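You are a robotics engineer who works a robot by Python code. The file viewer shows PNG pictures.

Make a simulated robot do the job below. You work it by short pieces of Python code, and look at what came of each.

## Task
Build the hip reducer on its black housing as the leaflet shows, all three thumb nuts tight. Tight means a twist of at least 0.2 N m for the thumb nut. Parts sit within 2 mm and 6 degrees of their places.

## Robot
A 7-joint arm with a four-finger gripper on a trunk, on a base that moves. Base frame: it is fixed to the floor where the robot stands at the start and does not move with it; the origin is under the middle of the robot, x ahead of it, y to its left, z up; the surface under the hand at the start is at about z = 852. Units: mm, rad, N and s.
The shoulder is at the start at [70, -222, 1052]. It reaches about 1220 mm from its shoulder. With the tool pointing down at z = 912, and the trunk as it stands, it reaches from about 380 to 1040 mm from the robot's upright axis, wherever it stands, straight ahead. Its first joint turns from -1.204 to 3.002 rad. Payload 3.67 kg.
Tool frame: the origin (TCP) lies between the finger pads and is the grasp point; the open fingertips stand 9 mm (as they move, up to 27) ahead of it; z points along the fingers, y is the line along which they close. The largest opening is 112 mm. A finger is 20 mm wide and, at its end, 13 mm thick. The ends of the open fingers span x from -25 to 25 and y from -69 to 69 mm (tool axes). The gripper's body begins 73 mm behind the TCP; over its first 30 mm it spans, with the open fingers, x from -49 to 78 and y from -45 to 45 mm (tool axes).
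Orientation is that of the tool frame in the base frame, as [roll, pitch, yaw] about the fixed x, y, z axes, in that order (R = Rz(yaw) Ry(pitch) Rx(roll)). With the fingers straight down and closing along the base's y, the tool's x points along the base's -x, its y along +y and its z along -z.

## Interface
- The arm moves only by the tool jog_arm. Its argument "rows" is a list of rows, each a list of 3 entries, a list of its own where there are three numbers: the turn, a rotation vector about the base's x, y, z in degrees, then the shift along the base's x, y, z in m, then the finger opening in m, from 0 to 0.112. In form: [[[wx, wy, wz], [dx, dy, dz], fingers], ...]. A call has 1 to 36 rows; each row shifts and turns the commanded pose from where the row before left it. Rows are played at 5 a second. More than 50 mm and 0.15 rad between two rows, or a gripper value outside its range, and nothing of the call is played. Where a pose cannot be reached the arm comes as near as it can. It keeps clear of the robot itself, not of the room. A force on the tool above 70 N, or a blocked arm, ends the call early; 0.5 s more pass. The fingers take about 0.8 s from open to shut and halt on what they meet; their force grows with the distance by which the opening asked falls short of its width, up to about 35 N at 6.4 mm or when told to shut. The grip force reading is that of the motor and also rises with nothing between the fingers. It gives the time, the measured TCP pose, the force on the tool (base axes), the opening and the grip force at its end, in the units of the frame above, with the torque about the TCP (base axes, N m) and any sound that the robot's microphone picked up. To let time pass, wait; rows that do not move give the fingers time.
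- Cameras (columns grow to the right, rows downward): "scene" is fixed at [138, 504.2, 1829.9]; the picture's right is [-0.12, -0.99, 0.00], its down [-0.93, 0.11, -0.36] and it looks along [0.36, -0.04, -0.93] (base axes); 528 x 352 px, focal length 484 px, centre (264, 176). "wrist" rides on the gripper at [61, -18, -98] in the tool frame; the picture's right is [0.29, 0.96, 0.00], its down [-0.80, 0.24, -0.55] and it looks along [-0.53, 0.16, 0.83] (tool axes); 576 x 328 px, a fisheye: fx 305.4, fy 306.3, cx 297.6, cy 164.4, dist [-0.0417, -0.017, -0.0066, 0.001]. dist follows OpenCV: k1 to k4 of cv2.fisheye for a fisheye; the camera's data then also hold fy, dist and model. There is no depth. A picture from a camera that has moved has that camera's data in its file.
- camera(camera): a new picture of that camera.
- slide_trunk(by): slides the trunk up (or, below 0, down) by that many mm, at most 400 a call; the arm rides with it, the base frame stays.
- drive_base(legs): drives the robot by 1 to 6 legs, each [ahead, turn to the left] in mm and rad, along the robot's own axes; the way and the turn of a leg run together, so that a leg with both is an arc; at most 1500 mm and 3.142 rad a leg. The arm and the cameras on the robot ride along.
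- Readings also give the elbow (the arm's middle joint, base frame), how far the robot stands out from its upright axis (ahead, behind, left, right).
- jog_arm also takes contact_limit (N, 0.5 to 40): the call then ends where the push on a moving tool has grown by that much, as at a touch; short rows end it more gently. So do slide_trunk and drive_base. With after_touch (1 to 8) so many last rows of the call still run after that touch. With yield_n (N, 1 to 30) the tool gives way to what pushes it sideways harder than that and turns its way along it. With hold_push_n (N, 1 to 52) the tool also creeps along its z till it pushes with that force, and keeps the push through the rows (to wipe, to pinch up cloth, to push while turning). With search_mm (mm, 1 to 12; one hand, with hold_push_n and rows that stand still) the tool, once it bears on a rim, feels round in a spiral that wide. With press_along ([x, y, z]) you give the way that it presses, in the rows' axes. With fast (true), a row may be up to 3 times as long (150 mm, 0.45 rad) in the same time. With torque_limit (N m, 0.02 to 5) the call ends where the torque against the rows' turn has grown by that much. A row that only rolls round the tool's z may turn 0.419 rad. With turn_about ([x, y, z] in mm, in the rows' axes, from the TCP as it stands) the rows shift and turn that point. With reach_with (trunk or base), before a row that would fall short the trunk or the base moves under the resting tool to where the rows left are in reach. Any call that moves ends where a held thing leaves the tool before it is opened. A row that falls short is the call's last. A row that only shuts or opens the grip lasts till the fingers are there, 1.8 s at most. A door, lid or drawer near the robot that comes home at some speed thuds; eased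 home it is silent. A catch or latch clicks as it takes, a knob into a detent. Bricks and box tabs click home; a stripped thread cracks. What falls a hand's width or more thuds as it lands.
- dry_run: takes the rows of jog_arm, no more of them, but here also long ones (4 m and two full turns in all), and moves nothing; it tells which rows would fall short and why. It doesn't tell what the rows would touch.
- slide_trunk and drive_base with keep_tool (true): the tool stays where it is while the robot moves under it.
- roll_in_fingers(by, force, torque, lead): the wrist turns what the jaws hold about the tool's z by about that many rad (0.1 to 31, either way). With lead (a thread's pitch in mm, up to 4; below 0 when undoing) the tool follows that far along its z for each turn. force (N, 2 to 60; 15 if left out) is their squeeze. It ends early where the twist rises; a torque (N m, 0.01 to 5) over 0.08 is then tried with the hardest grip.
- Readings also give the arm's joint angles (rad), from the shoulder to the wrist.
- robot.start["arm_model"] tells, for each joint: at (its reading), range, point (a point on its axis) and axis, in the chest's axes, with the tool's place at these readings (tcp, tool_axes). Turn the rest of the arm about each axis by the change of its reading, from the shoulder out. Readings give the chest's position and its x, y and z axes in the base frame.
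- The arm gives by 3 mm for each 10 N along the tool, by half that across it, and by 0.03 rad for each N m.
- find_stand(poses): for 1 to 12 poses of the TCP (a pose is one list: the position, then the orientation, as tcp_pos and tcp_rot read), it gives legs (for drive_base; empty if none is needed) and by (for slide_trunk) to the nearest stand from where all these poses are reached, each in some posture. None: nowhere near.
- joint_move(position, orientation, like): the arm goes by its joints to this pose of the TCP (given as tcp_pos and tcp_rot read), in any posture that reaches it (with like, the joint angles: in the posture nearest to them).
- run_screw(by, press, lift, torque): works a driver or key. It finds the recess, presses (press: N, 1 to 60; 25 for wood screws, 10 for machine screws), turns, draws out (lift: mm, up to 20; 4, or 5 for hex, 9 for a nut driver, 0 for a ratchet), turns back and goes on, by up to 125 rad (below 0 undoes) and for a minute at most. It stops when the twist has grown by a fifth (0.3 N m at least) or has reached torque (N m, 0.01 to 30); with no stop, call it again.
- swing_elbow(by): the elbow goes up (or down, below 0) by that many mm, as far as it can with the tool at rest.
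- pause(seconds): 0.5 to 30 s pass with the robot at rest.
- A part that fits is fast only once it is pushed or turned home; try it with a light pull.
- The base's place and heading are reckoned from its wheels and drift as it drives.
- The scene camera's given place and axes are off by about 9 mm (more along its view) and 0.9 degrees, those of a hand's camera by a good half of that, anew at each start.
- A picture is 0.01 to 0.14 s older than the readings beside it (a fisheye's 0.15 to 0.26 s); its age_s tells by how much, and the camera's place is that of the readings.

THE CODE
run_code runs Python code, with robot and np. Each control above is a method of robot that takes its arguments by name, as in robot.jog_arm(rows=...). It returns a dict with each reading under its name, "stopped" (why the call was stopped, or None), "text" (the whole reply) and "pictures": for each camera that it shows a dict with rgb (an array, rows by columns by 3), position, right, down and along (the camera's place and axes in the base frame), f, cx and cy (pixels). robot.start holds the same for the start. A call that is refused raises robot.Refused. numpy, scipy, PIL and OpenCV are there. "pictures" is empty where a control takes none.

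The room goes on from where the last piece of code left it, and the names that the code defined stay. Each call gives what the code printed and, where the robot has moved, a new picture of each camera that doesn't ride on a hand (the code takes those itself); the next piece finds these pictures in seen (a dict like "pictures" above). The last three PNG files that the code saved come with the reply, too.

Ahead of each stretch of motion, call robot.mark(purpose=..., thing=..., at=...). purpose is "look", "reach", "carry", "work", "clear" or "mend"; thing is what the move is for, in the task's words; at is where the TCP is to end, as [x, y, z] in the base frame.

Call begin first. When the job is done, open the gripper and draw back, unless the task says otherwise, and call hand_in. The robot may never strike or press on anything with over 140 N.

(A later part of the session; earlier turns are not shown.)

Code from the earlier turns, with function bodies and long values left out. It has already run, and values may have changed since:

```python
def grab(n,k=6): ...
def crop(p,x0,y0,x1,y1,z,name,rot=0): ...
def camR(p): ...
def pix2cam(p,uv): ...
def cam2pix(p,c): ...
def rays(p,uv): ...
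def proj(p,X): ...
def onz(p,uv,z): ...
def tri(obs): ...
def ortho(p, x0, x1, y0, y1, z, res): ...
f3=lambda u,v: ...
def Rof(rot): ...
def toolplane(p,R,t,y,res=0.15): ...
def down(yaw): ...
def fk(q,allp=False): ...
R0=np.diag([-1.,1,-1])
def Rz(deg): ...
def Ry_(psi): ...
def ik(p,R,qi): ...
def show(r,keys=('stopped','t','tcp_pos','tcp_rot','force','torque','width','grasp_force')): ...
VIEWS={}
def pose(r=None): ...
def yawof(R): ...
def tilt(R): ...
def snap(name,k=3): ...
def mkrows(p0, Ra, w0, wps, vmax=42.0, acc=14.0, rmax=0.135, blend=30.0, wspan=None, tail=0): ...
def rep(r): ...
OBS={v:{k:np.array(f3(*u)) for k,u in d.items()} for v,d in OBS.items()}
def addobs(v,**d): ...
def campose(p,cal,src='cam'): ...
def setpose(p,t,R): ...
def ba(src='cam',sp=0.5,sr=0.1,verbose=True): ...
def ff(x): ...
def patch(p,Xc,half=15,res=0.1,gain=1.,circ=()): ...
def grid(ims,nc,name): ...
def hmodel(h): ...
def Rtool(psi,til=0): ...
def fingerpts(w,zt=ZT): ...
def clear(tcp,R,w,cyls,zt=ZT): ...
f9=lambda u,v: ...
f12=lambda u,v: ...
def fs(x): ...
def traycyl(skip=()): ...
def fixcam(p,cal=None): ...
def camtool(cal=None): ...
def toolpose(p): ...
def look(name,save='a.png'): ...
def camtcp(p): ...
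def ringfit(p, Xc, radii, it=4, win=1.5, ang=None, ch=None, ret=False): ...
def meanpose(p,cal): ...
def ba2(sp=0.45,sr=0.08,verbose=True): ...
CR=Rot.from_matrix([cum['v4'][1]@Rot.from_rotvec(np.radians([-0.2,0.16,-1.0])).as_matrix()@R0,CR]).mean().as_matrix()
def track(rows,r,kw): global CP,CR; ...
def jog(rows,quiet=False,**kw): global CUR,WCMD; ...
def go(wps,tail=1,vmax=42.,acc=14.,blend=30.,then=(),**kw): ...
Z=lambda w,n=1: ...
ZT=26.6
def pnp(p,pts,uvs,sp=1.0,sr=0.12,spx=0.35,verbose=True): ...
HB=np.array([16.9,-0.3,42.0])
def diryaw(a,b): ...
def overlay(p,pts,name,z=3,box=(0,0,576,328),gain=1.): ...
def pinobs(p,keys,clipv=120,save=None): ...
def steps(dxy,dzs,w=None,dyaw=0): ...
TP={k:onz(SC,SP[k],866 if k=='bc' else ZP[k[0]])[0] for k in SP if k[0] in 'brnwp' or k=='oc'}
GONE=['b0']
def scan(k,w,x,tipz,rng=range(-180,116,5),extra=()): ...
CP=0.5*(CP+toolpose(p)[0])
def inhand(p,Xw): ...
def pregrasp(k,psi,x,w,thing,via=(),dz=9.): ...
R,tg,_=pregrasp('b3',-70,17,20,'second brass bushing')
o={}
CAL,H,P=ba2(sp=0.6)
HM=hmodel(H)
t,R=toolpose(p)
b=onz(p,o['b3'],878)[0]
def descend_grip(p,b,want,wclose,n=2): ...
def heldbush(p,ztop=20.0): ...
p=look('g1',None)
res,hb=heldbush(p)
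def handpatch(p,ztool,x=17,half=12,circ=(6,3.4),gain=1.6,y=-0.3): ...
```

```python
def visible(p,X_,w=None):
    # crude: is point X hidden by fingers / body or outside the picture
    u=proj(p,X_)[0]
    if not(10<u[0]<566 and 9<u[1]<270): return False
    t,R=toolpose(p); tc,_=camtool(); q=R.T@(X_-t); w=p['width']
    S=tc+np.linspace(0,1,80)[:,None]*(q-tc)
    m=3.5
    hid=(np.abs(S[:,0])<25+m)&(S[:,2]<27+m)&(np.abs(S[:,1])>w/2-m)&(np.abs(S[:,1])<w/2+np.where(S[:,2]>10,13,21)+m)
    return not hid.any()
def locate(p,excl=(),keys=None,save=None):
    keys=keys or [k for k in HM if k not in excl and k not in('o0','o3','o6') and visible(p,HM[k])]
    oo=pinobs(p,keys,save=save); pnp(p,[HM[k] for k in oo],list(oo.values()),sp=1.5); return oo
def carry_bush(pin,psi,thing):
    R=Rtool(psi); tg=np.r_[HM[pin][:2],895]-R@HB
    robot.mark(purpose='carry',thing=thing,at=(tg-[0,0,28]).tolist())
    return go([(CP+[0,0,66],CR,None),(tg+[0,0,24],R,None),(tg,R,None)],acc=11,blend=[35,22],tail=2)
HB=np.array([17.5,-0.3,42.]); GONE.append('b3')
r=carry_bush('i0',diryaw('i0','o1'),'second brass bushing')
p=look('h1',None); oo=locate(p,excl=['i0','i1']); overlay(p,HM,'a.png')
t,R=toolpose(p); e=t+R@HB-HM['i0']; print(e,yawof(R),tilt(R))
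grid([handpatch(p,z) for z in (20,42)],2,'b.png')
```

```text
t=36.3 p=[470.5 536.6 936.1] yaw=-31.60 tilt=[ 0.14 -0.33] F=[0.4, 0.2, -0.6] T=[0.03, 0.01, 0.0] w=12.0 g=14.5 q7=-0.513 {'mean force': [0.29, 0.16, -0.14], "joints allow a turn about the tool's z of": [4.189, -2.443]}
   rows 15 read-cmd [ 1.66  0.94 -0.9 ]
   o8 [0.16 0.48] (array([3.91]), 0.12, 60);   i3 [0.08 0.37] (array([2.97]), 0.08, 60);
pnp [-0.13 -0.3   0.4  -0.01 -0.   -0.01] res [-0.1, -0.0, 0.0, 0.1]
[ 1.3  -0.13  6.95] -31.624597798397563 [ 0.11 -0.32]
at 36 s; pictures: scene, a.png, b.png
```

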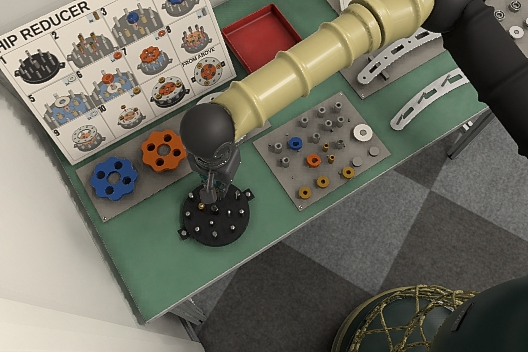

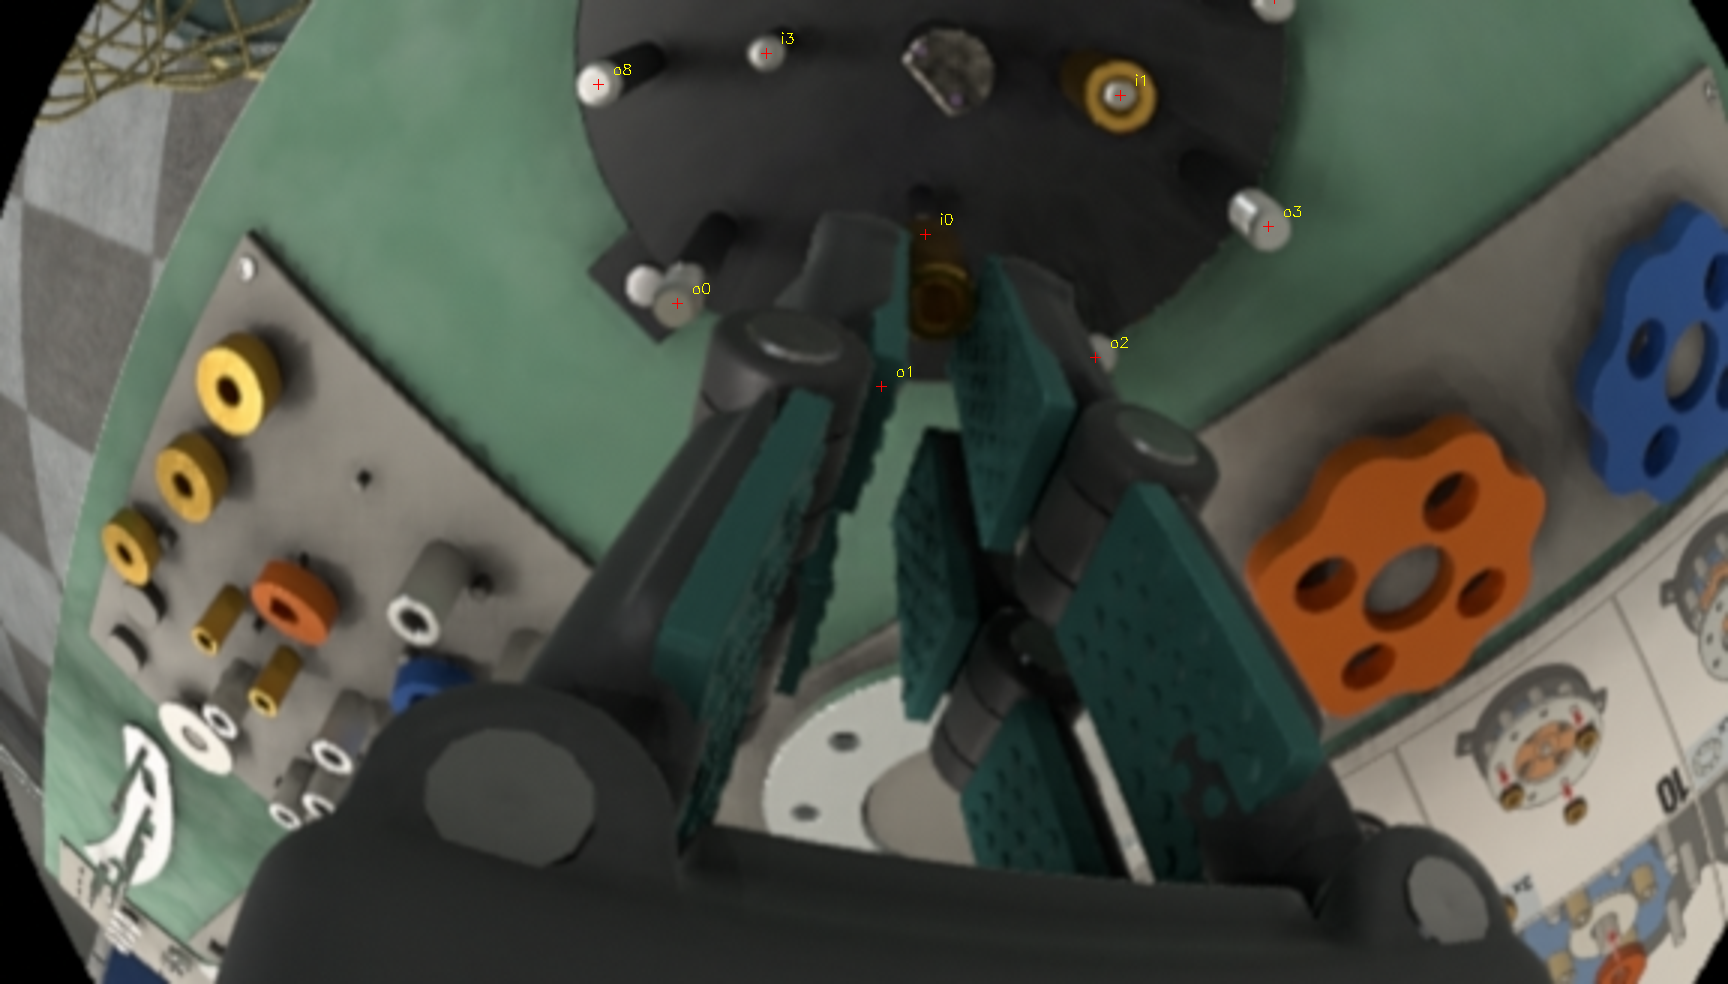

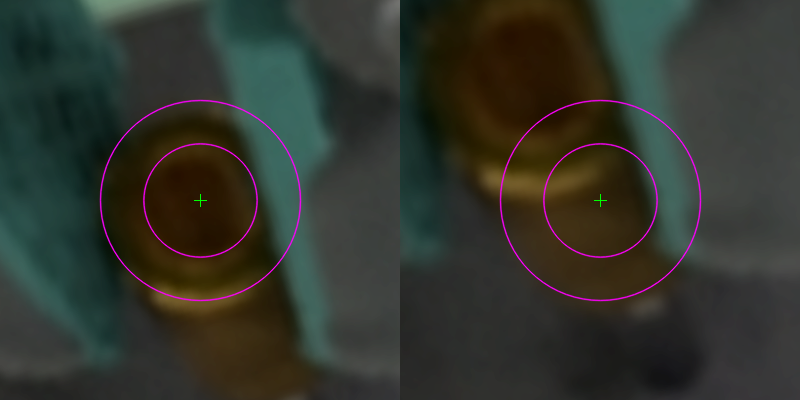

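```python
FLOOR=866.5
def insert(e,depth,entry,lim=4,fast=4.,over=2.5,dyaw=0):
    # entry: travel at which the part meets the pin; depth: travel to seat
    dz=[1.5]; s_=1.5
    while s_<depth+over-0.01:
        st_=2.2 if s_<entry+4 else (fast if s_<depth-6 else 1.5)
        st_=min(st_,depth+over-s_); dz.append(st_); s_+=st_
    z0=CP[2]
    r=jog(steps(-np.array(e[:2]),dz,dyaw=dyaw),contact_limit=lim)
    print('   travel',round(z0-r['tcp_pos'][2],1),'of',round(depth,1))
    return z0-r['tcp_pos'][2]
CP=t.copy()
depth=(t+R@HB)[2]-FLOOR
tr=insert(e,depth,e[2]-1.5)
p=look('h1b',None); overlay(p,HM,'b.png',box=(150,0,450,200),z=4)
def leave_to(k,psi,x,w,prev,thing,wopen=17,up=48,dz=9.):
    robot.mark(purpose='clear',thing=prev,at=(CP+[0,0,up-12]).tolist())
    jog(Z(wopen,1),quiet=True)
    R,tg,_=pregrasp(k,psi,x,w,thing,dz=dz)
    return go([(CP+[0,0,up],CR,None),(tg+[0,0,36],R,w),(tg,R,w)],blend=[20,30],acc=11,tail=2)
if tr>depth-2:
    r=leave_to('b1',-125,17,19,'second brass bushing','third brass bushing')
    p=look('p1b',None); overlay(p,TP,'a.png')
    res=ringfit(p,TP['b1'],[(6,-1)],ch=[1,0,-1],win=2.5); print(res,inhand(p,res[0]))
```

```text
t=39.0 p=[467.3 536.6 914.2] yaw=-31.66 tilt=[ 0.2  -0.23] F=[1.4, -0.4, -0.3] T=[0.02, -0.02, -0.03] w=12.0 g=14.6 q7=-0.503 {'stopped': "stopped in row 11: the force on the tool changed by as much as was asked; the commanded pose now lies on the row's line, as far along as the tool got", "joints allow a turn about the tool's z of": [4.189, -2.443], 'stopped in row 11': "the force on the tool changed by as much as was asked; the commanded pose now lies on the row's line, as far along as the tool got"}
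   (resync) [-1.45  0.73  8.12] [-0.16 -0.17 -0.09]
   rows 14 read-cmd [-1.45  0.73  8.12]
   travel 22.5 of 28.1
at 39 s; pictures: scene, b.png
```

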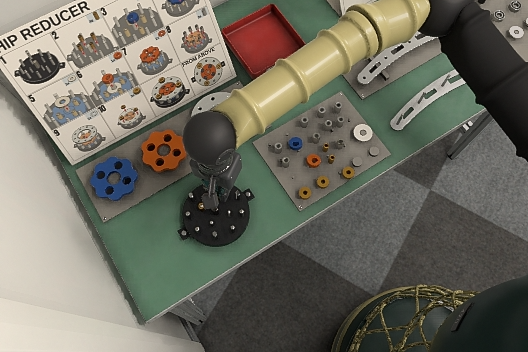

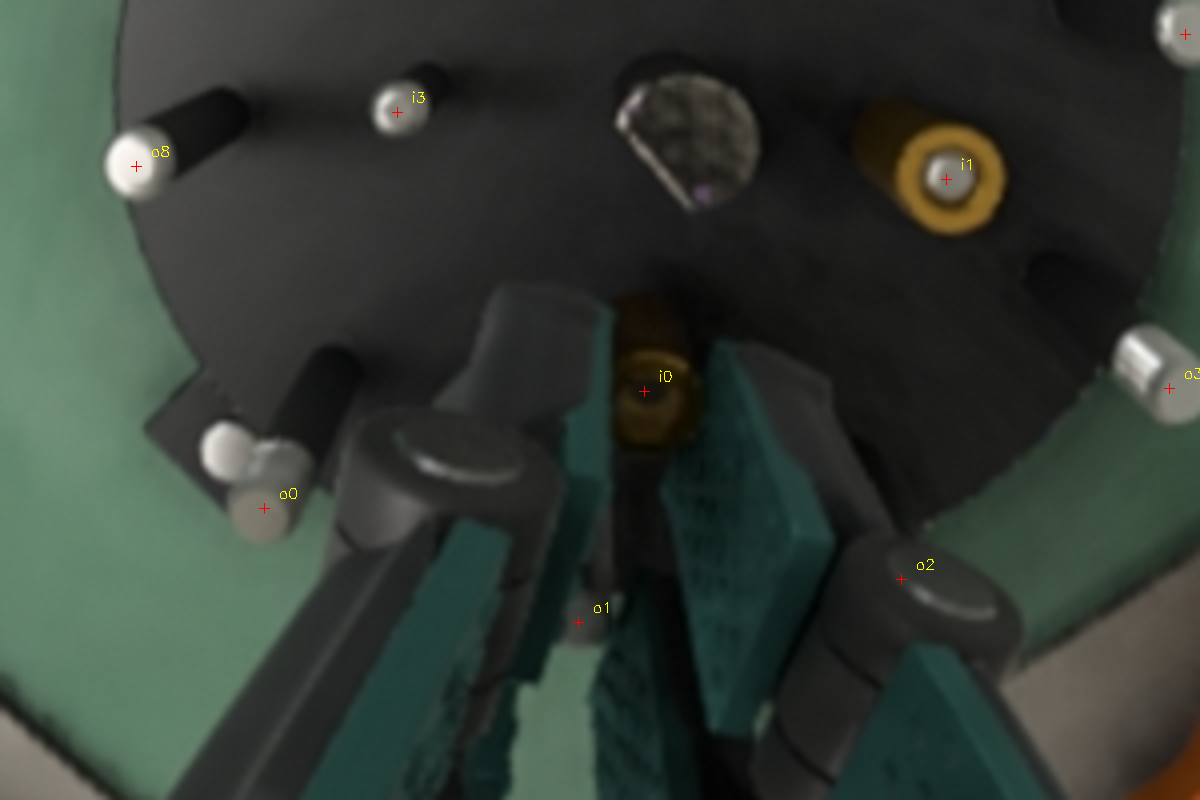

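```python
def rep(r):
    p,R=pose(r)
    ex={k:v for k,v in r.items() if k not in ('t','tcp_pos','tcp_rot','force','torque','width','grasp_force','text','pictures','joint angles','elbow','trunk travel left (down, up)','robot x, y, heading','stands out','chest position','chest axes',"joints allow a turn about the tool's z of") and v is not None and not k.startswith('stopped in')}
    if 'stopped' in ex: ex['stopped']=ex['stopped'].split('; the commanded')[0]
    print(f"t={r['t']} p={p} yaw={yawof(R):.2f} tilt={tilt(R)} F={r['force']} T={r['torque']} w={r['width']} g={r['grasp_force']} q7={r['joint angles'][6]}",ex if ex else '')
r=jog(steps([0.5,-0.1],[1.5,1.5,1.5,1.5,1.2,1.2]),contact_limit=6)
if r['tcp_pos'][2]<910.3:
    r=leave_to('b1',-125,17,19,'second brass bushing','third brass bushing')
    p=look('p1b',None); overlay(p,TP,'a.png')
    res=ringfit(p,TP['b1'],[(6,-1)],ch=[1,0,-1],win=2.5); print(res,inhand(p,res[0]))
```

```text
t=40.9 p=[468.1 535.9 909.3] yaw=-31.66 tilt=[ 0.1  -0.17] F=[1.0, -0.1, 0.9] T=[-0.03, -0.01, 0.02] w=12.0 g=14.5 q7=-0.503 {'stopped': 'stopped in row 6: the force on the tool changed by as much as was asked'}
   (resync) [ 0.3 -0.6  3.5] [-0.1  -0.07 -0.09]
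   rows 6 read-cmd [ 0.3 -0.6  3.5]
t=45.5 p=[496.9 280.8 912.3] yaw=-124.71 tilt=[-0.06  0.18] F=[-0.5, -0.9, -0.3] T=[-0.02, -0.02, 0.03] w=18.3 g=0.0 q7=1.148 {'mean force': [0.34, -0.03, -0.25]}
   rows 20 read-cmd [-0.51 -0.35 -1.3 ]
(array([506.16, 294.49, 878.  ]), array([5.88]), 0.04, 60) [16.14  1.24 34.75]
at 46 s; pictures: scene, a.png
```

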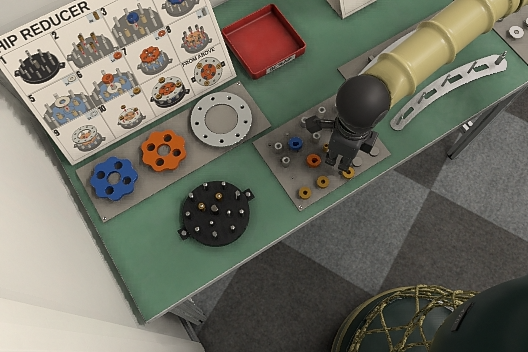

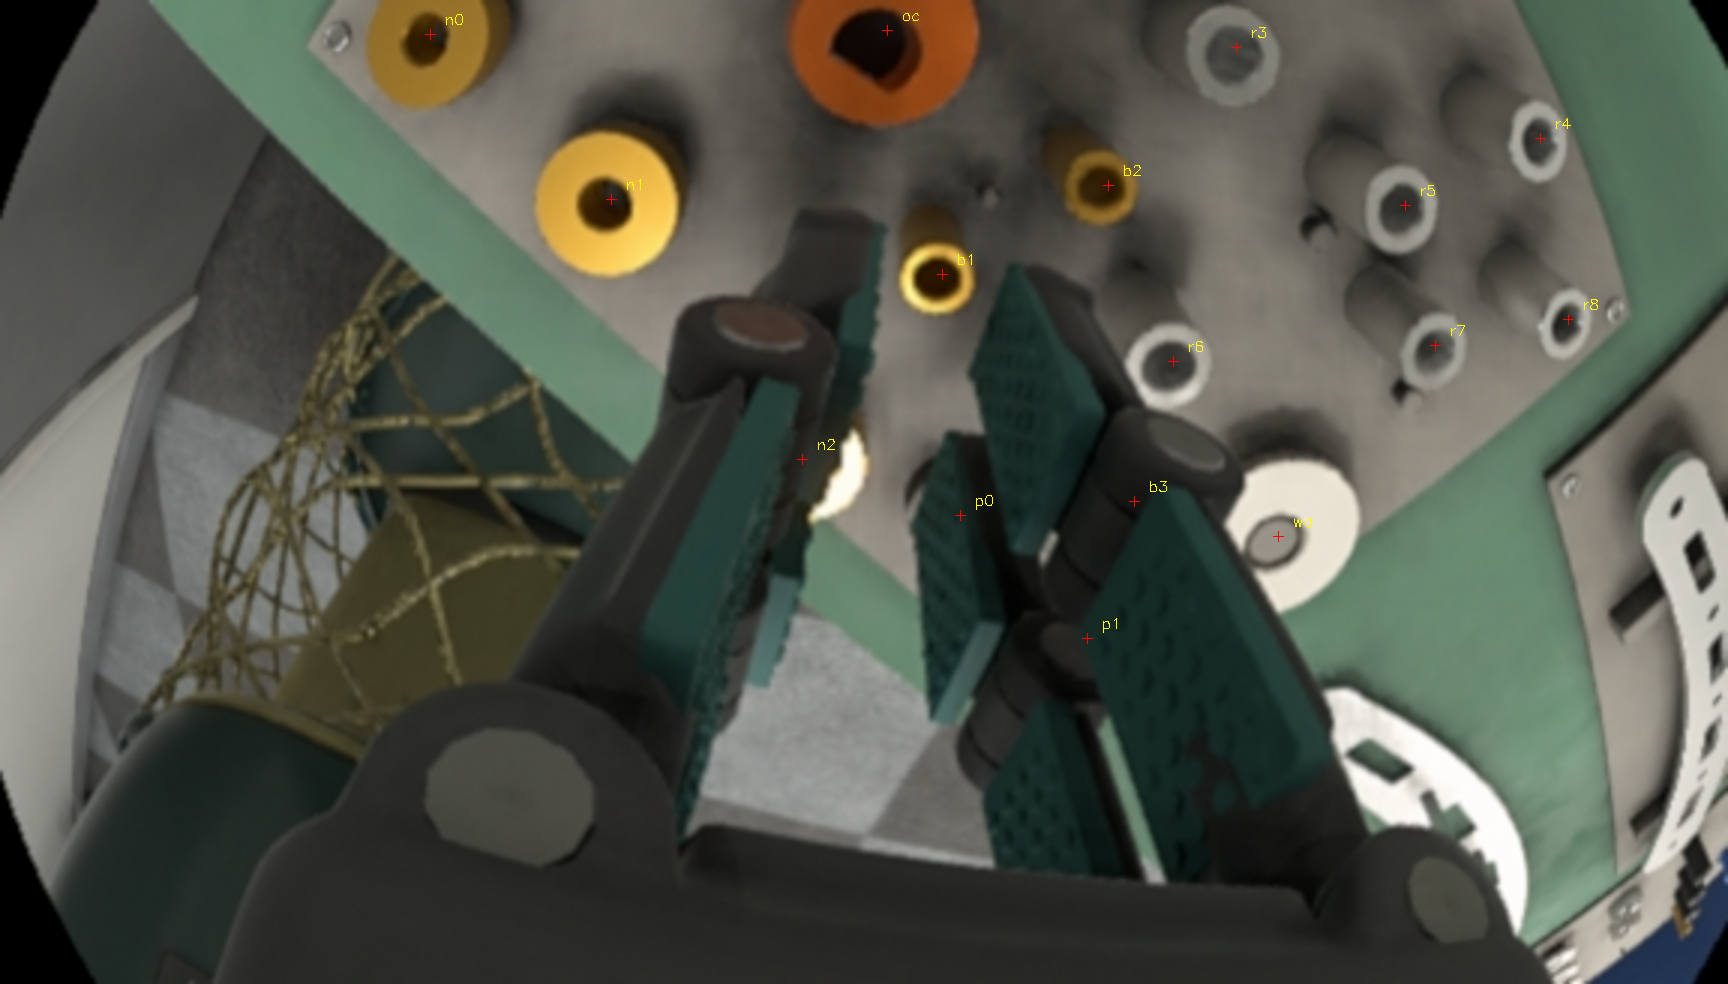

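```python
def trayobs(p,keys):
    o={}
    for k in keys:
        X0=P.get(k,TP[k]) if k[0]!='b' else TP[k]
        if k[0]=='b': res=ringfit(p,X0,[(6,-1)],ch=[1,0,-1],win=2.2)
        elif k[0]=='n': res=ringfit(p,X0,[(4.6,1)],win=2.2)
        elif k[0]=='r': res=ringfit(p,X0,[(4.4,1)],win=2.0)
        o[k]=proj(p,res[0])[0]; print('  ',k,(res[0]-X0)[:2],res[1:],end=';')
    print(); return o
o=trayobs(p,['n0','n1','b1','b2','r4','r5','r6','r7','r8']); o['ts0']=np.array(f3(337,38)); o['ts2']=np.array(f3(1616,311)); OBS['p1b']=o
CAL,H,P=ba2(sp=0.6); HM=hmodel(H)
for k in P:
    if k not in HM: print(k,P[k],end='; ')
t,R=toolpose(p); b=onz(p,o['b1'],878)[0]; print(t,CP,inhand(p,b))
r=descend_grip(p,b,[17,-0.3,20.3],8.5)
p=look('g2',None); grid([handpatch(p,z) for z in (20.3,42.3)],2,'b.png')
```

```text
n0 [-1.42 -0.01] (array([4.76]), 0.11, 60);   n1 [-1.32 -0.05] (array([4.79]), 0.05, 60);   b1 [-1.01 -0.59] (array([5.88]), 0.05, 60);   b2 [-1.32 -0.15] (array([5.89]), 0.07, 60);   r4 [-0.24 -0.59] (array([4.59]), 0.08, 60);   r5 [-0.77 -0.68] (array([4.71]), 0.09, 60);   r6 [-1.03 -0.85] (array([4.78]), 0.05, 60);   r7 [-0.41 -0.39] (array([4.68]), 0.1, 60);   r8 [ 0.14 -0.3 ] (array([4.47]), 0.09, 60);
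cost 65.7 cal [ 0.03 -2.44 -2.6  -0.47  0.14  0.03 26.94  0.2   0.52] sd [0.31 0.26 0.42 0.07 0.1  0.1  0.46 0.12 0.2 ]
H [426.65 554.9  -66.05  54.94  29.01 895.73 904.01 887.89] [0.38 0.47 0.12 0.18 0.13 0.68 0.69 0.73]
fing [ 2.  -0.2 -1.3  0.2  1.9  0.7 -0.6 -0.3 -0.4 -0.5 -0.1  0.5 -0.1 -0.4 -0.4  1.2 -0.6  0.   0.4 -0.1  0.4 -0.2  0.5  0.  -0.9  0.9]
  v1 [-0.23  0.25  0.84  0.03 -0.   -0.03] {'o3': [0.2, 0.7], 'ts0': [0.7, -0.3]}
  v2 [-0.04 -0.54 -0.34 -0.01  0.    0.01] {'bc': [0.2, 0.7]}
  v3 [ 0.13 -0.78 -0.32 -0.    0.   -0.02] {'b0': [0.6, -0.8]}
  v4 [ 0.    0.31 -0.64 -0.04 -0.01 -0.04] {'b0': [-1.1, 0.9], 'e1': [-1.3, -0.5]}
  h0 [ 0.5  -0.37  0.07 -0.01 -0.03  0.02] {}
  g0 [-0.32  0.52  0.2   0.02  0.01  0.02] {}
  p1 [-0.53 -0.38  0.57 -0.01  0.01  0.02] {}
  p3 [-0.13  1.49  0.29  0.05 -0.    0.03] {}
  p1b [ 0.77 -0.01 -0.59  0.01 -0.   -0.01] {}
b0 [482.15 382.46 877.23]; b1 [507.04 294.66 877.92]; b2 [535.65 301.6  877.22]; b3 [527.66 242.56 880.36]; bc [556.42 364.   865.68]; e1 [458.11 483.05 857.66]; e2 [394.96 626.48 856.07]; n0 [440.41 364.43 869.21]; n1 [459.06 322.84 869.85]; n2 [471.83 265.21 870.  ]; oc [510.93 332.79 865.62]; od [581.5  651.57 867.01]; r0 [514.85 393.43 879.58]; r1 [549.67 404.09 879.74]; r2 [603.07 336.94 879.51]; r3 [559.68 317.61 882.47]; r4 [621.33 294.99 879.87]; r5 [586.88 287.25 880.15]; r6 [539.74 269.39 879.69]; r7 [592.17 258.43 880.43]; r8 [627.99 255.98 879.57]; sh [427.75 556.9  888.88]; ts0 [414.87 377.75 855.37]; ts1 [729.19 467.59 855.06]; ts2 [668.82 238.88 854.42]; [496.72 281.87 912.13] [497.34 281.1  913.41] [16.35  1.21 34.16]
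t=47.6 p=[498.1 281.2 898.5] yaw=-125.28 tilt=[-0.18  0.2 ] F=[0.6, -0.4, -0.1] T=[0.0, 0.0, -0.03] w=12.1 g=14.1 q7=1.157 {'mean force': [0.08, -0.08, 0.04]}
   rows 7 read-cmd [-0.09  1.45 -1.04]
at 48 s; pictures: scene, b.png
```

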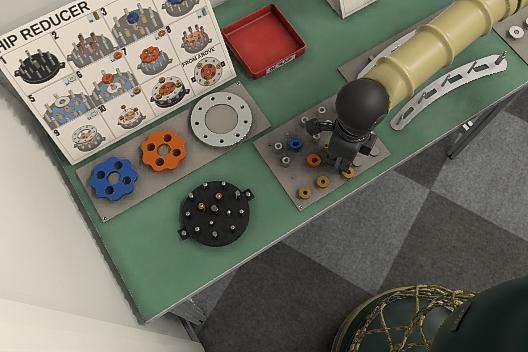

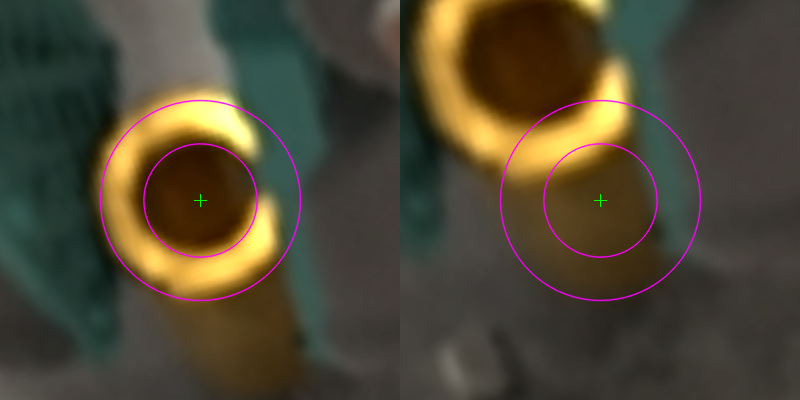

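```python
HB=np.array([16.6,-0.05,42.3]); GONE.append('b1')
BUSHED=['i0','i1']
def locate(p,excl=(),keys=None,save=None):
    keys=keys or [k for k in HM if k not in excl and k not in('o0','o3','o6')+tuple(BUSHED) and visible(p,HM[k])]
    oo=pinobs(p,keys,save=save); pts=[HM[k] for k in oo]; uv=list(oo.values())
    for k in BUSHED:
        if k not in excl and visible(p,HM[k]) and proj(p,HM[k])[0][1]>14:
            X0=np.r_[HM[k][:2],888.3]; res=ringfit(p,X0,[(5.9,-1)],ch=[1,0,-1],win=1.8); print('   bush',k,res[0]-X0,res[1:]); pts.append(X0); uv.append(proj(p,res[0])[0])
    pnp(p,pts,uv,sp=1.5); return oo
r=carry_bush('i3',diryaw('i3','o8'),'third brass bushing')
p=look('h2',None); oo=locate(p,excl=['i3']); overlay(p,HM,'a.png')
t,R=toolpose(p); e=t+R@HB-HM['i3']; print(e,yawof(R),tilt(R))
grid([handpatch(p,z,x=HB[0],y=HB[1]) for z in (20.3,42.3)],2,'b.png')
```

```text
t=50.5 p=[412.5 511.  935.9] yaw=-100.59 tilt=[-0.08  0.07] F=[0.2, 0.2, 0.1] T=[-0.04, 0.02, 0.0] w=12.1 g=14.2 q7=0.803 {'mean force': [0.44, 0.24, -0.31]}
   rows 14 read-cmd [-0.75 -0.49 -1.4 ]
   o1 [-0.38  0.02] (array([3.99]), 0.07, 60);   o2 [-0.41 -0.02] (array([4.1]), 0.07, 60);
   bush i0 [-0.77 -0.14  0.  ] (array([6.04]), 0.08, 60)
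pnp [ 0.69 -0.02 -0.42  0.   -0.01 -0.01] res [-0.2, 0.2, -0.1, -0.1, 0.4, -0.1]
[-0.04 -0.74  5.45] -100.58448904803099 [-0.08  0.02]
at 51 s; pictures: scene, a.png, b.png
```

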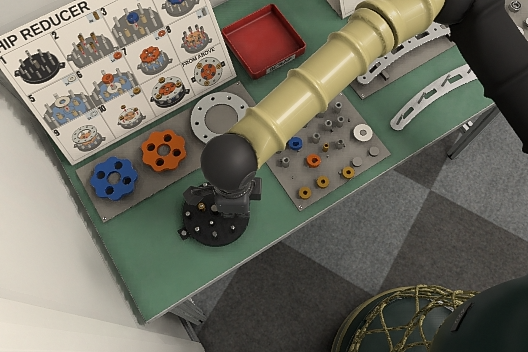

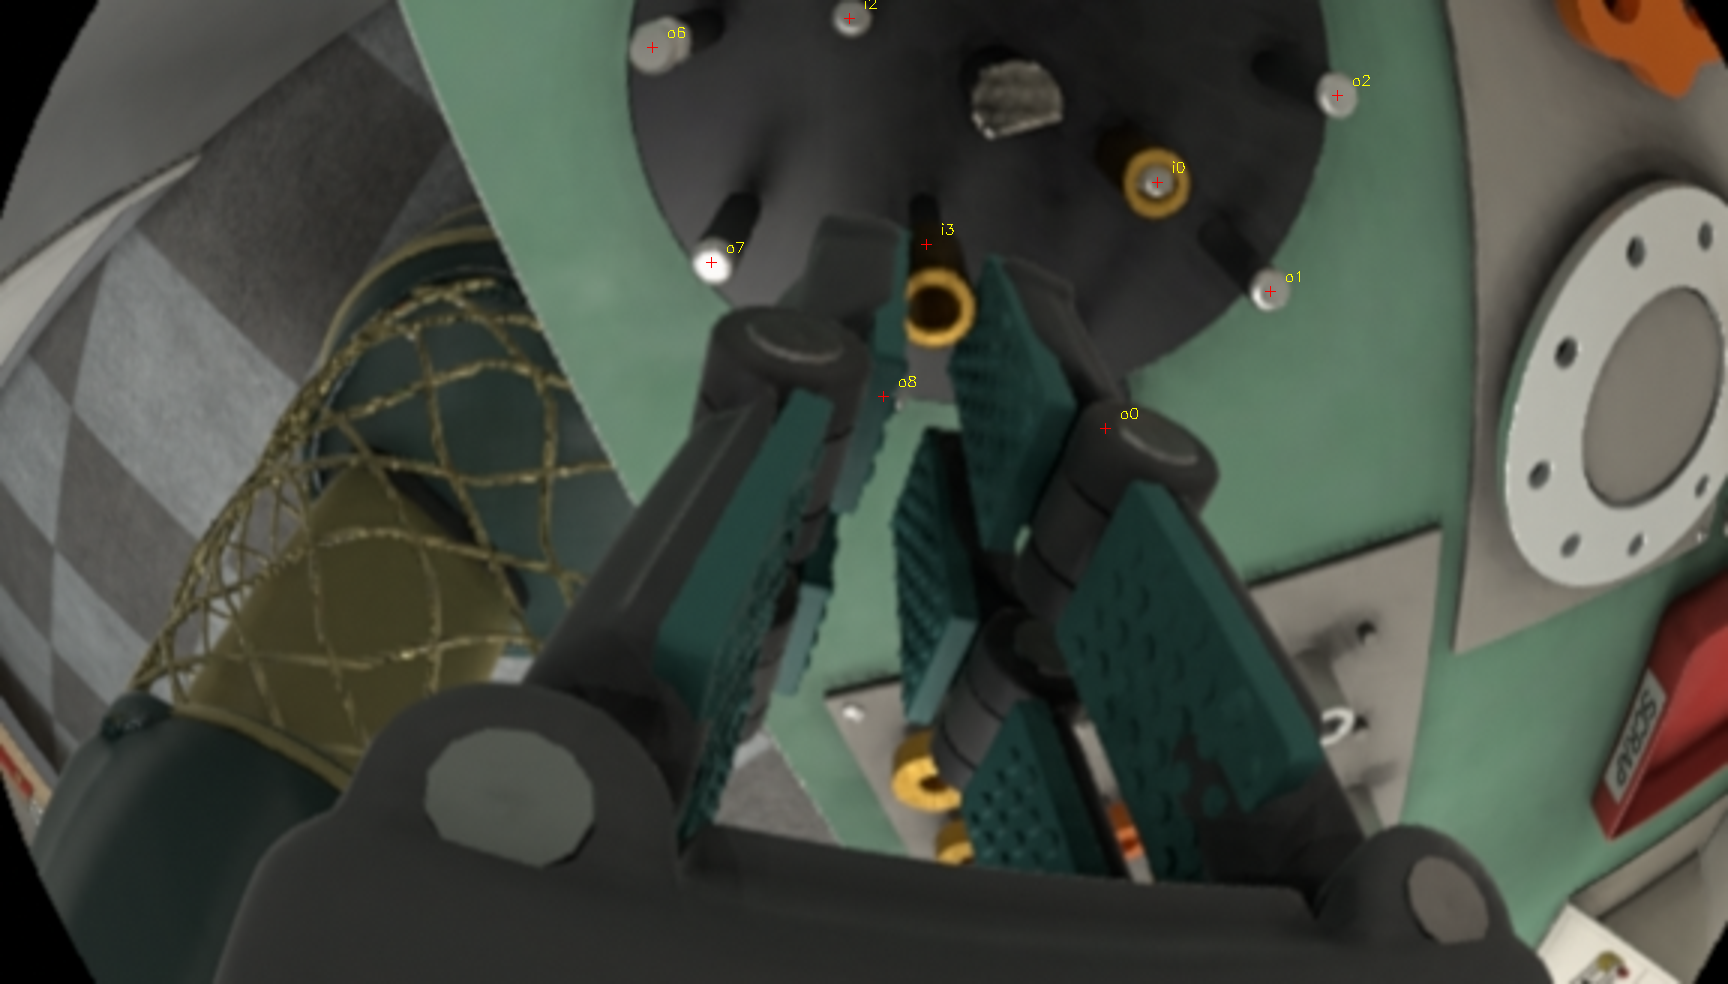

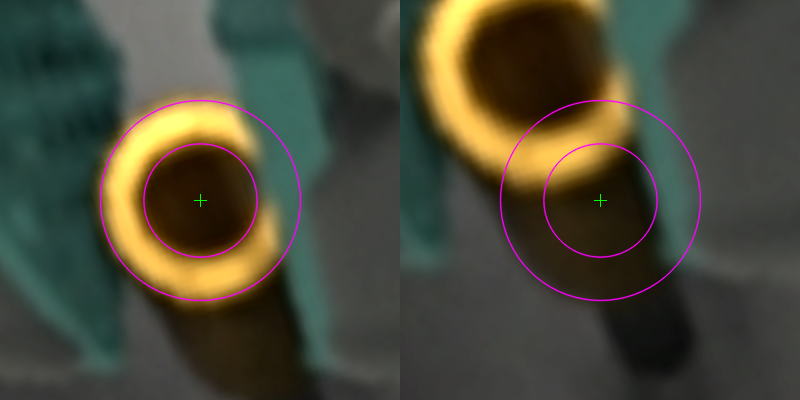

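```python
fixcam(p); oo=locate(p,excl=['i3'],keys=['o1','o2','o7']); t,R=toolpose(p); e=t+R@HB-HM['i3']; print(e)
CP=t.copy(); depth=(t+R@HB)[2]-FLOOR
tr=insert(e,depth,e[2]-1.5,lim=6,over=3)
for k in ('b2','r4','r5','r6','r7','r8','r2','n0','n1','n2'): TP[k][:2]=P[k][:2]
scan('b2',18,17,871.7,rng=range(-200,-150,3))
if tr>depth-2:
    BUSHED.append('i3')
    r=leave_to('b2',-173,17,18,'third brass bushing','fourth brass bushing')
    p=look('p2',None); overlay(p,TP,'a.png')
    res=ringfit(p,TP['b2'],[(6,-1)],ch=[1,0,-1],win=2.5); print(res,inhand(p,res[0]))
```

```text
o1 [-0.38  0.02] (array([3.99]), 0.07, 60);   o2 [-0.41 -0.02] (array([4.1]), 0.07, 60);   o7 [-0.28 -0.15] (array([4.]), 0.14, 60);
   bush i0 [-0.77 -0.14  0.  ] (array([6.04]), 0.08, 60)
pnp [ 0.38  0.14  0.17  0.   -0.01 -0.05] res [-0.2, 0.1, -0.2, 0.1, -0.1, -0.1, 0.6, -0.0]
[-0.38 -0.58  6.04]
t=53.5 p=[412.5 512.7 909.3] yaw=-100.59 tilt=[-0.11  0.2 ] F=[-0.3, 0.0, 5.5] T=[0.12, -0.03, 0.05] w=12.1 g=13.9 q7=0.81 
   (resync) [-0.77  1.21  3.5 ] [ 0.18  0.1  -0.07]
   rows 14 read-cmd [-0.77  1.21  3.5 ]
   travel 26.9 of 27.4
b2 -200:1.7r6 -197:1.3r6 -194:1.1r6 -191:1.1r6 -188:1.3r6 -185:1.8r6 -182:2.1r6 -179:2.3r6 -176:2.5r6 -173:2.5r6 -170:2.4r6 -167:2.4r6 -164:2.1r6 -161:1.8r6 -158:1.5r6 -155:0.9r6
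t=58.0 p=[519.  298.7 912.8] yaw=-173.07 tilt=[-0.08 -0.28] F=[-0.9, -0.2, 0.3] T=[0.04, 0.0, 0.01] w=17.3 g=0.1 q7=1.929 {'mean force': [0.36, 0.09, -0.49]}
   rows 17 read-cmd [ 0.23 -0.83 -0.8 ]
(array([536.02, 301.68, 878.  ]), array([6.14]), 0.17, 60) [16.84 -0.52 34.77]
at 58 s; pictures: scene, a.png
```

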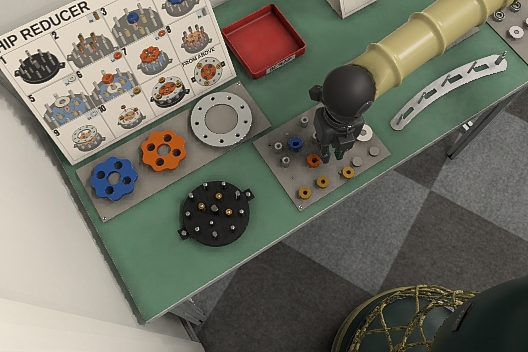

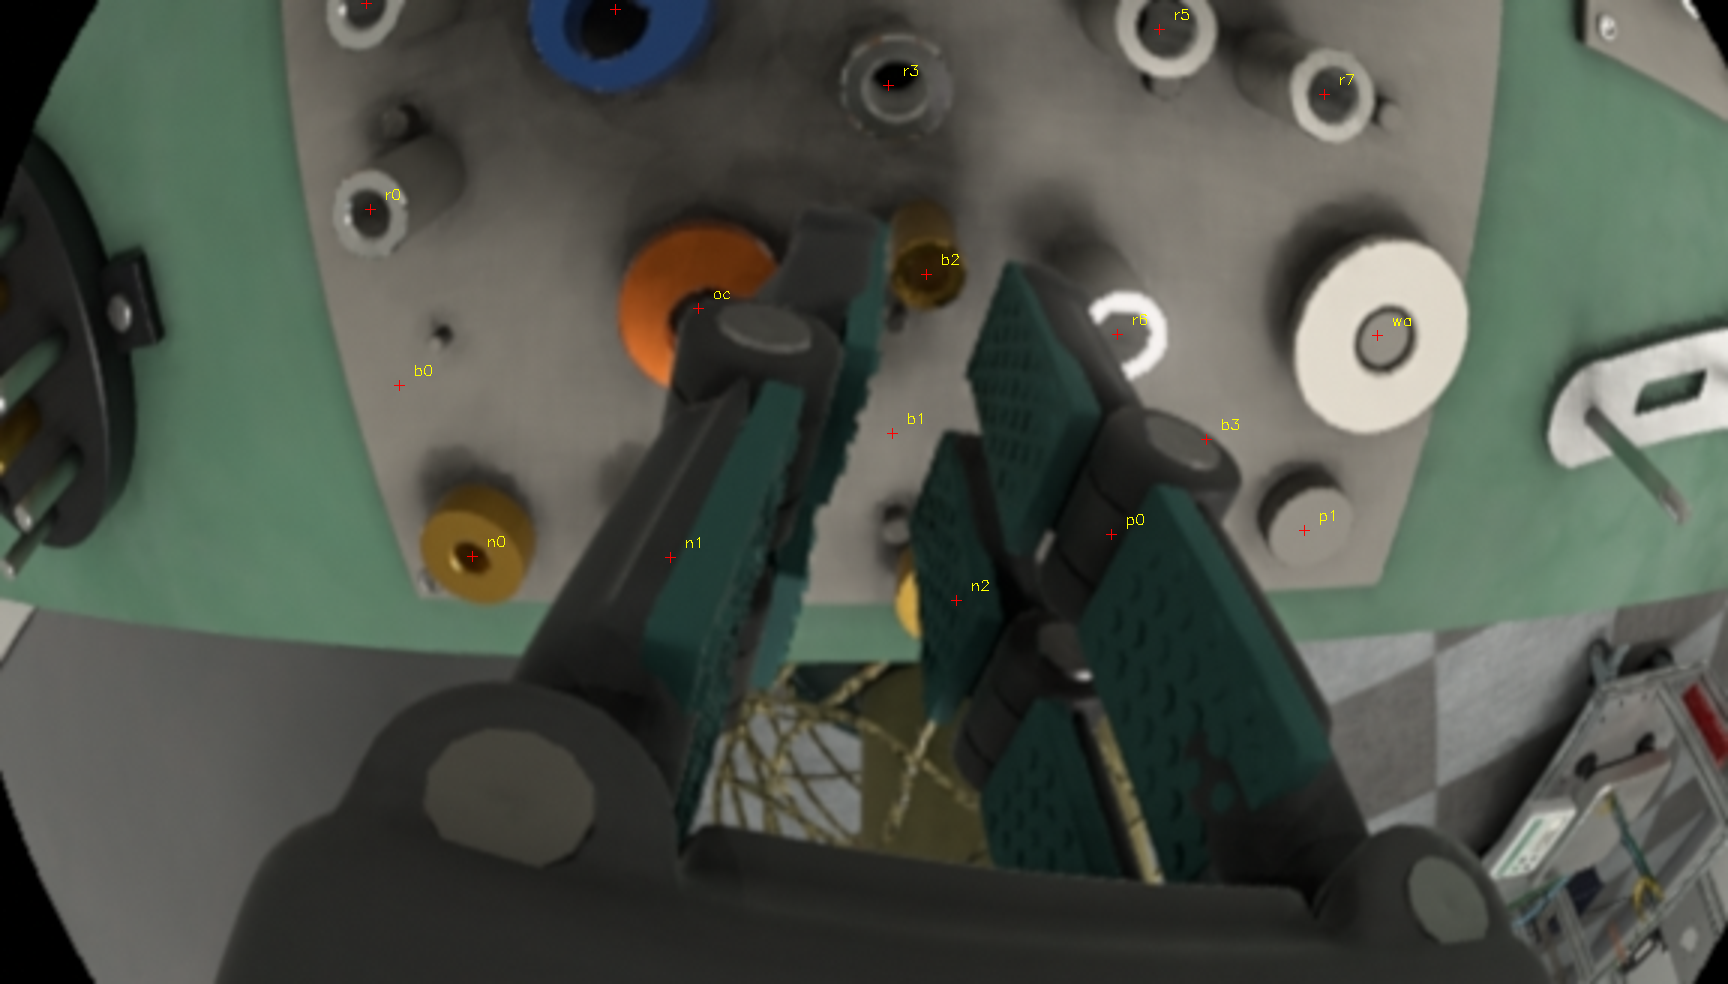

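```python
o=trayobs(p,['n0','r0','r5','r7']); pnp(p,[P[k] for k in o],list(o.values()))
res=ringfit(p,onz(p,f3(929,273),877.8)[0],[(6,-1)],ch=[1,0,-1],win=1.2); b=res[0]; print(res,inhand(p,b)); OBS['p2']=o; OBS['p2']['b2']=proj(p,b)[0]
ims=[patch(p,b,12,.06,1.8,(6,3.4))]
r=descend_grip(p,b,[17,-0.2,20.2],8.5)
p=look('g3',None); grid(ims+[handpatch(p,z) for z in (20.2,42.2)],3,'b.png')
```

```text
n0 [-0.76  0.11] (array([4.15]), 0.09, 60);   r0 [-0.81  0.42] (array([4.29]), 0.09, 60);   r5 [ 0.7  -0.87] (array([4.82]), 0.05, 60);   r7 [ 0.73 -1.27] (array([4.84]), 0.06, 60);
pnp [-0.31  0.32 -1.76 -0.    0.06 -0.05] res [0.1, 0.5, 0.0, -0.7, -0.1, 0.1, -0.1, 0.0]
(array([536.02, 302.31, 877.8 ]), array([6.07]), 0.15, 60) [17.35 -0.74 33.26]
t=60.0 p=[521.  300.4 899.1] yaw=-173.07 tilt=[-0.14 -0.28] F=[-0.3, -1.2, 0.9] T=[0.0, 0.01, 0.0] w=11.9 g=14.5 q7=1.93 {'mean force': [-0.06, 0.02, 0.22]}
   rows 7 read-cmd [ 1.96  0.47 -1.32]
at 60 s; pictures: scene, b.png
```

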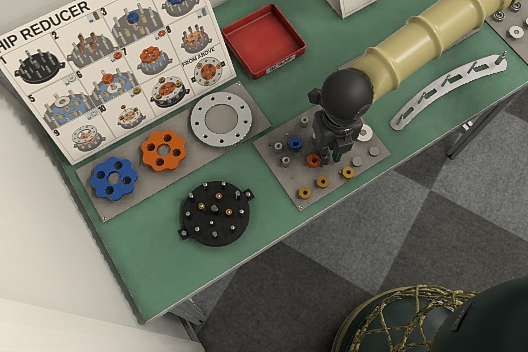

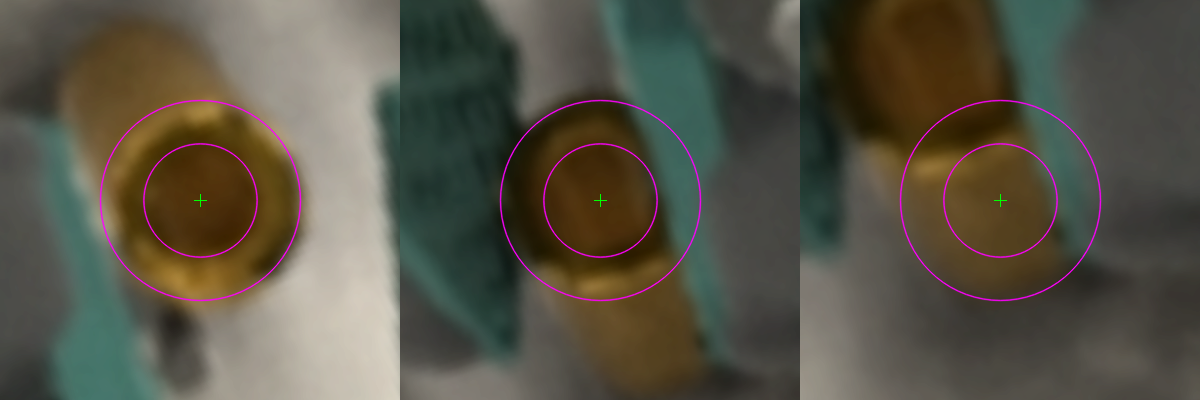

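```python
HB=np.array([16.6,-0.1,42.2]); GONE.append('b2')
r=carry_bush('i2',diryaw('i2','o6'),'fourth brass bushing')
p=look('h3',None); oo=locate(p,excl=['i2']); overlay(p,HM,'a.png')
t,R=toolpose(p); e=t+R@HB-HM['i2']; print(e,yawof(R),tilt(R))
grid([handpatch(p,z,x=HB[0],y=HB[1]) for z in (20.2,42.2)],2,'b.png')
```

```text
t=63.1 p=[383.6 560.2 934.4] yaw=-170.43 tilt=[0.1  0.11] F=[0.6, 0.5, 0.7] T=[0.01, 0.02, 0.01] w=11.9 g=14.3 q7=2.007 {'mean force': [0.14, -0.28, 0.37]}
   (resync) [ 0.38 -2.27 -2.8 ] [ 0.11 -0.1   0.03]
   rows 15 read-cmd [ 0.38 -2.27 -2.8 ]
   o8 [-0.43 -0.01] (array([4.19]), 0.14, 60);
   bush i3 [-0.09  0.81  0.  ] (array([6.17]), 0.13, 60)
pnp [-0.12 -1.44 -1.95  0.   -0.    0.01] res [-0.2, -0.4, 0.2, 0.4]
[-0.31 -3.7   2.67] -170.40538603053454 [0.04 0.08]
at 63 s; pictures: scene, a.png, b.png
```

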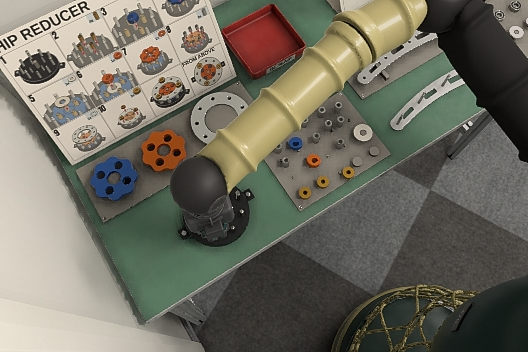

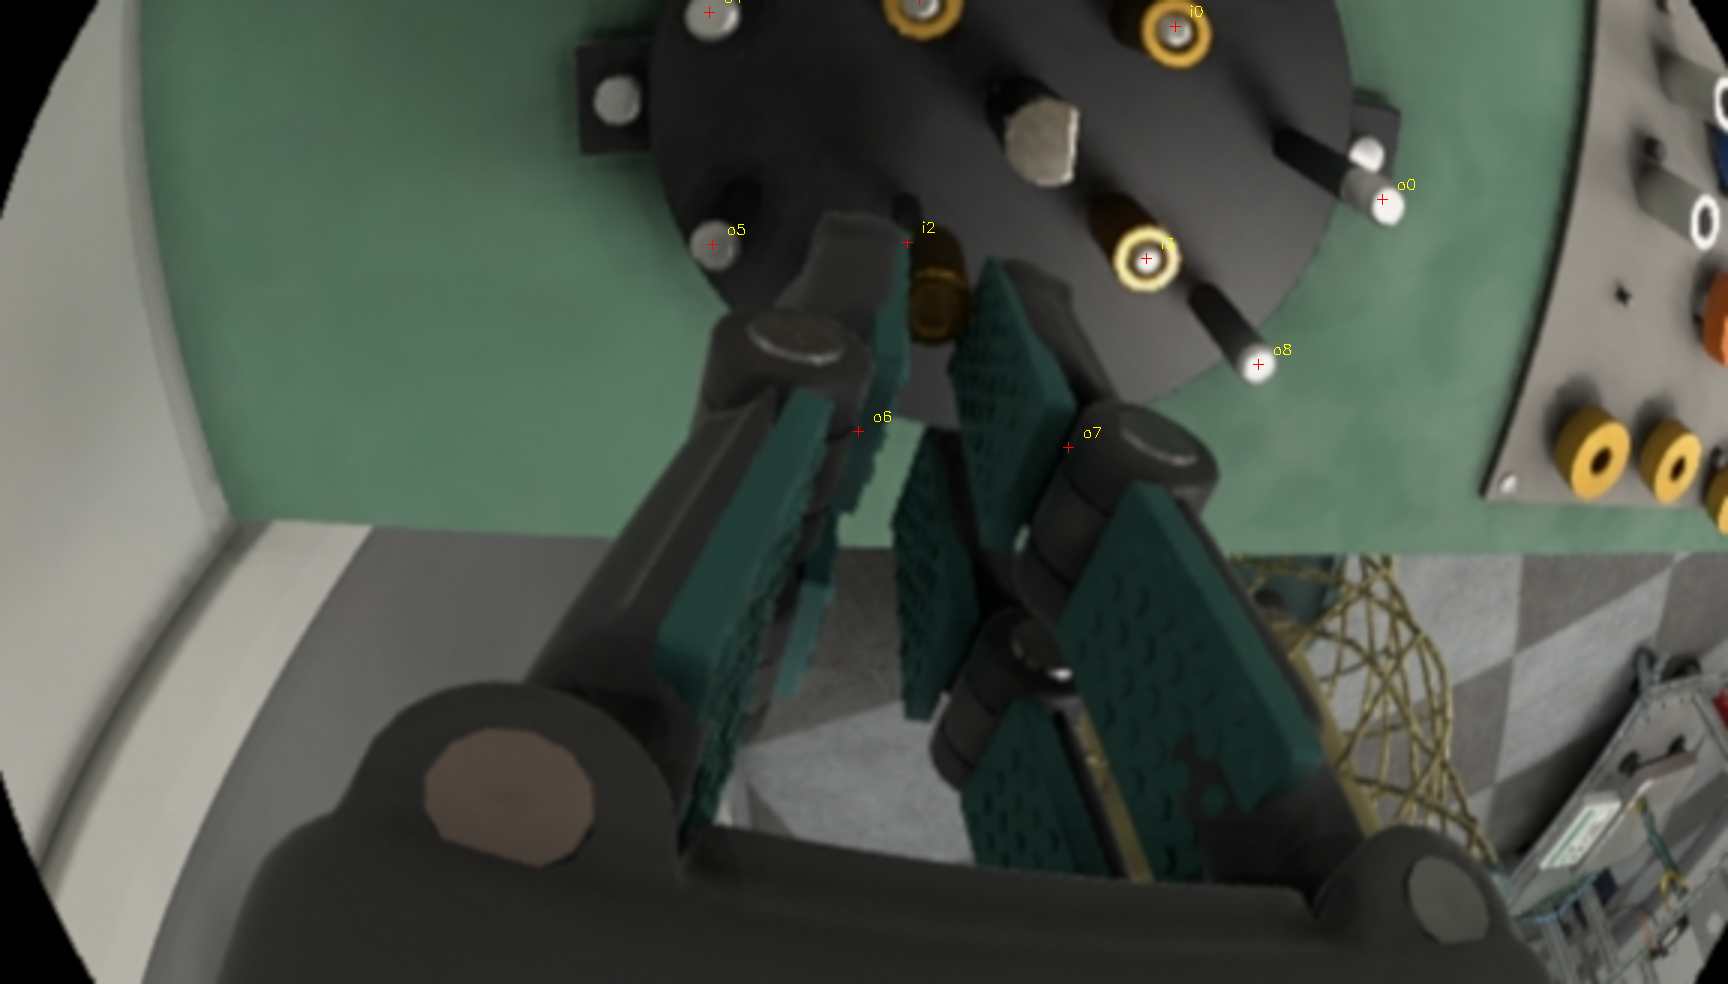

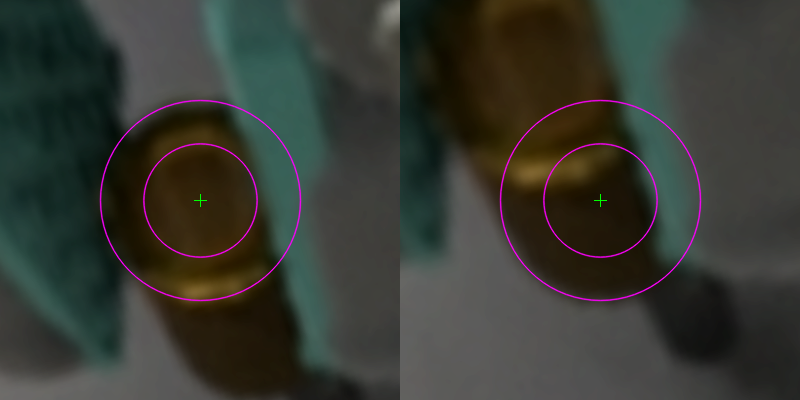

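```python
print(r['text'])
p=look('h3',None)
oo=pinobs(p,['o5','o8','o4','o0'],save='b.png'); pts=[HM[k] for k in oo]; uv=list(oo.values())
for k in ('i0','i3'):
    X0=np.r_[HM[k][:2],888.3]; res=ringfit(p,X0,[(5.9,-1)],ch=[1,0,-1],win=2.2); print('   bush',k,res[0]-X0,res[1:]); pts.append(X0); uv.append(proj(p,res[0])[0])
pts.append(P['e2']); uv.append(np.array(f3(617,100)))
for sr in (0.12,0.5):
    fixcam(p); pnp(p,pts,uv,sp=2.,sr=sr); t,R=toolpose(p); e=t+R@HB-HM['i2']; print(e,t,yawof(R),tilt(R))
overlay(p,HM,'a.png')
```

```text
t: 63.1
tcp_pos: [383.6, 560.2, 934.4]
tcp_rot: [-3.14, -0.002, 0.167]
force: [0.6, 0.5, 0.7]
mean force: [0.14, -0.28, 0.37]
torque: [0.01, 0.02, 0.01]
width: 11.9
grasp_force: 14.3
joint angles: [1.909, 0.267, 1.377, 1.737, 1.88, 1.422, 2.007]
elbow: [624.9, 146.7, 1216.4]
joints allow a turn about the tool's z of: [1.571, -5.061]
trunk travel left (down, up): [-501.0, 339.0]
robot x, y, heading: [-1.8, -0.9, 0.763]
stands out: [747.0, 280.0, 300.0, 398.0]
chest position: [0.4, 1.1, 1053.7]
chest axes: [[0.7235, 0.6904, -0.0002], [-0.6904, 0.7235, 0.0002], [0.0003, 0.0, 1.0]]
   o5 [-0.56  1.03] (array([4.04]), 0.06, 60);   o8 [-0.45 -0.01] (array([4.19]), 0.14, 60);   o4 [-0.24  1.09] (array([4.07]), 0.11, 50);   o0 [-0.03 -1.74] (array([3.79]), 0.1, 58);
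   bush i0 [-0.49  0.24  0.  ] (array([5.99]), 0.02, 60)
   bush i3 [-0.09  0.83  0.  ] (array([6.18]), 0.12, 60)
pnp [ 0.18 -0.83 -1.46  0.    0.01  0.09] res [0.0, 0.3, -0.1, 0.3, -0.0, 0.2, -2.2, -1.4, 0.2, -0.7, 0.5, 1.2, 0.1, -0.4]
[ 0.02 -3.13  3.16] [383.22 559.24 933.24] -170.33049584161483 [0.03 0.08]
pnp [ 0.13 -0.76 -1.47 -0.01 -0.01  0.16] res [0.0, 0.3, -0.2, 0.4, 0.1, 0.1, -2.2, -1.2, 0.2, -0.6, 0.5, 1.3, 0.1, -0.5]
[ 0.04 -3.15  3.15] [383.23 559.22 933.22] -170.26041943250618 [0.04 0.07]
at 63 s; pictures: b.png, a.png
```

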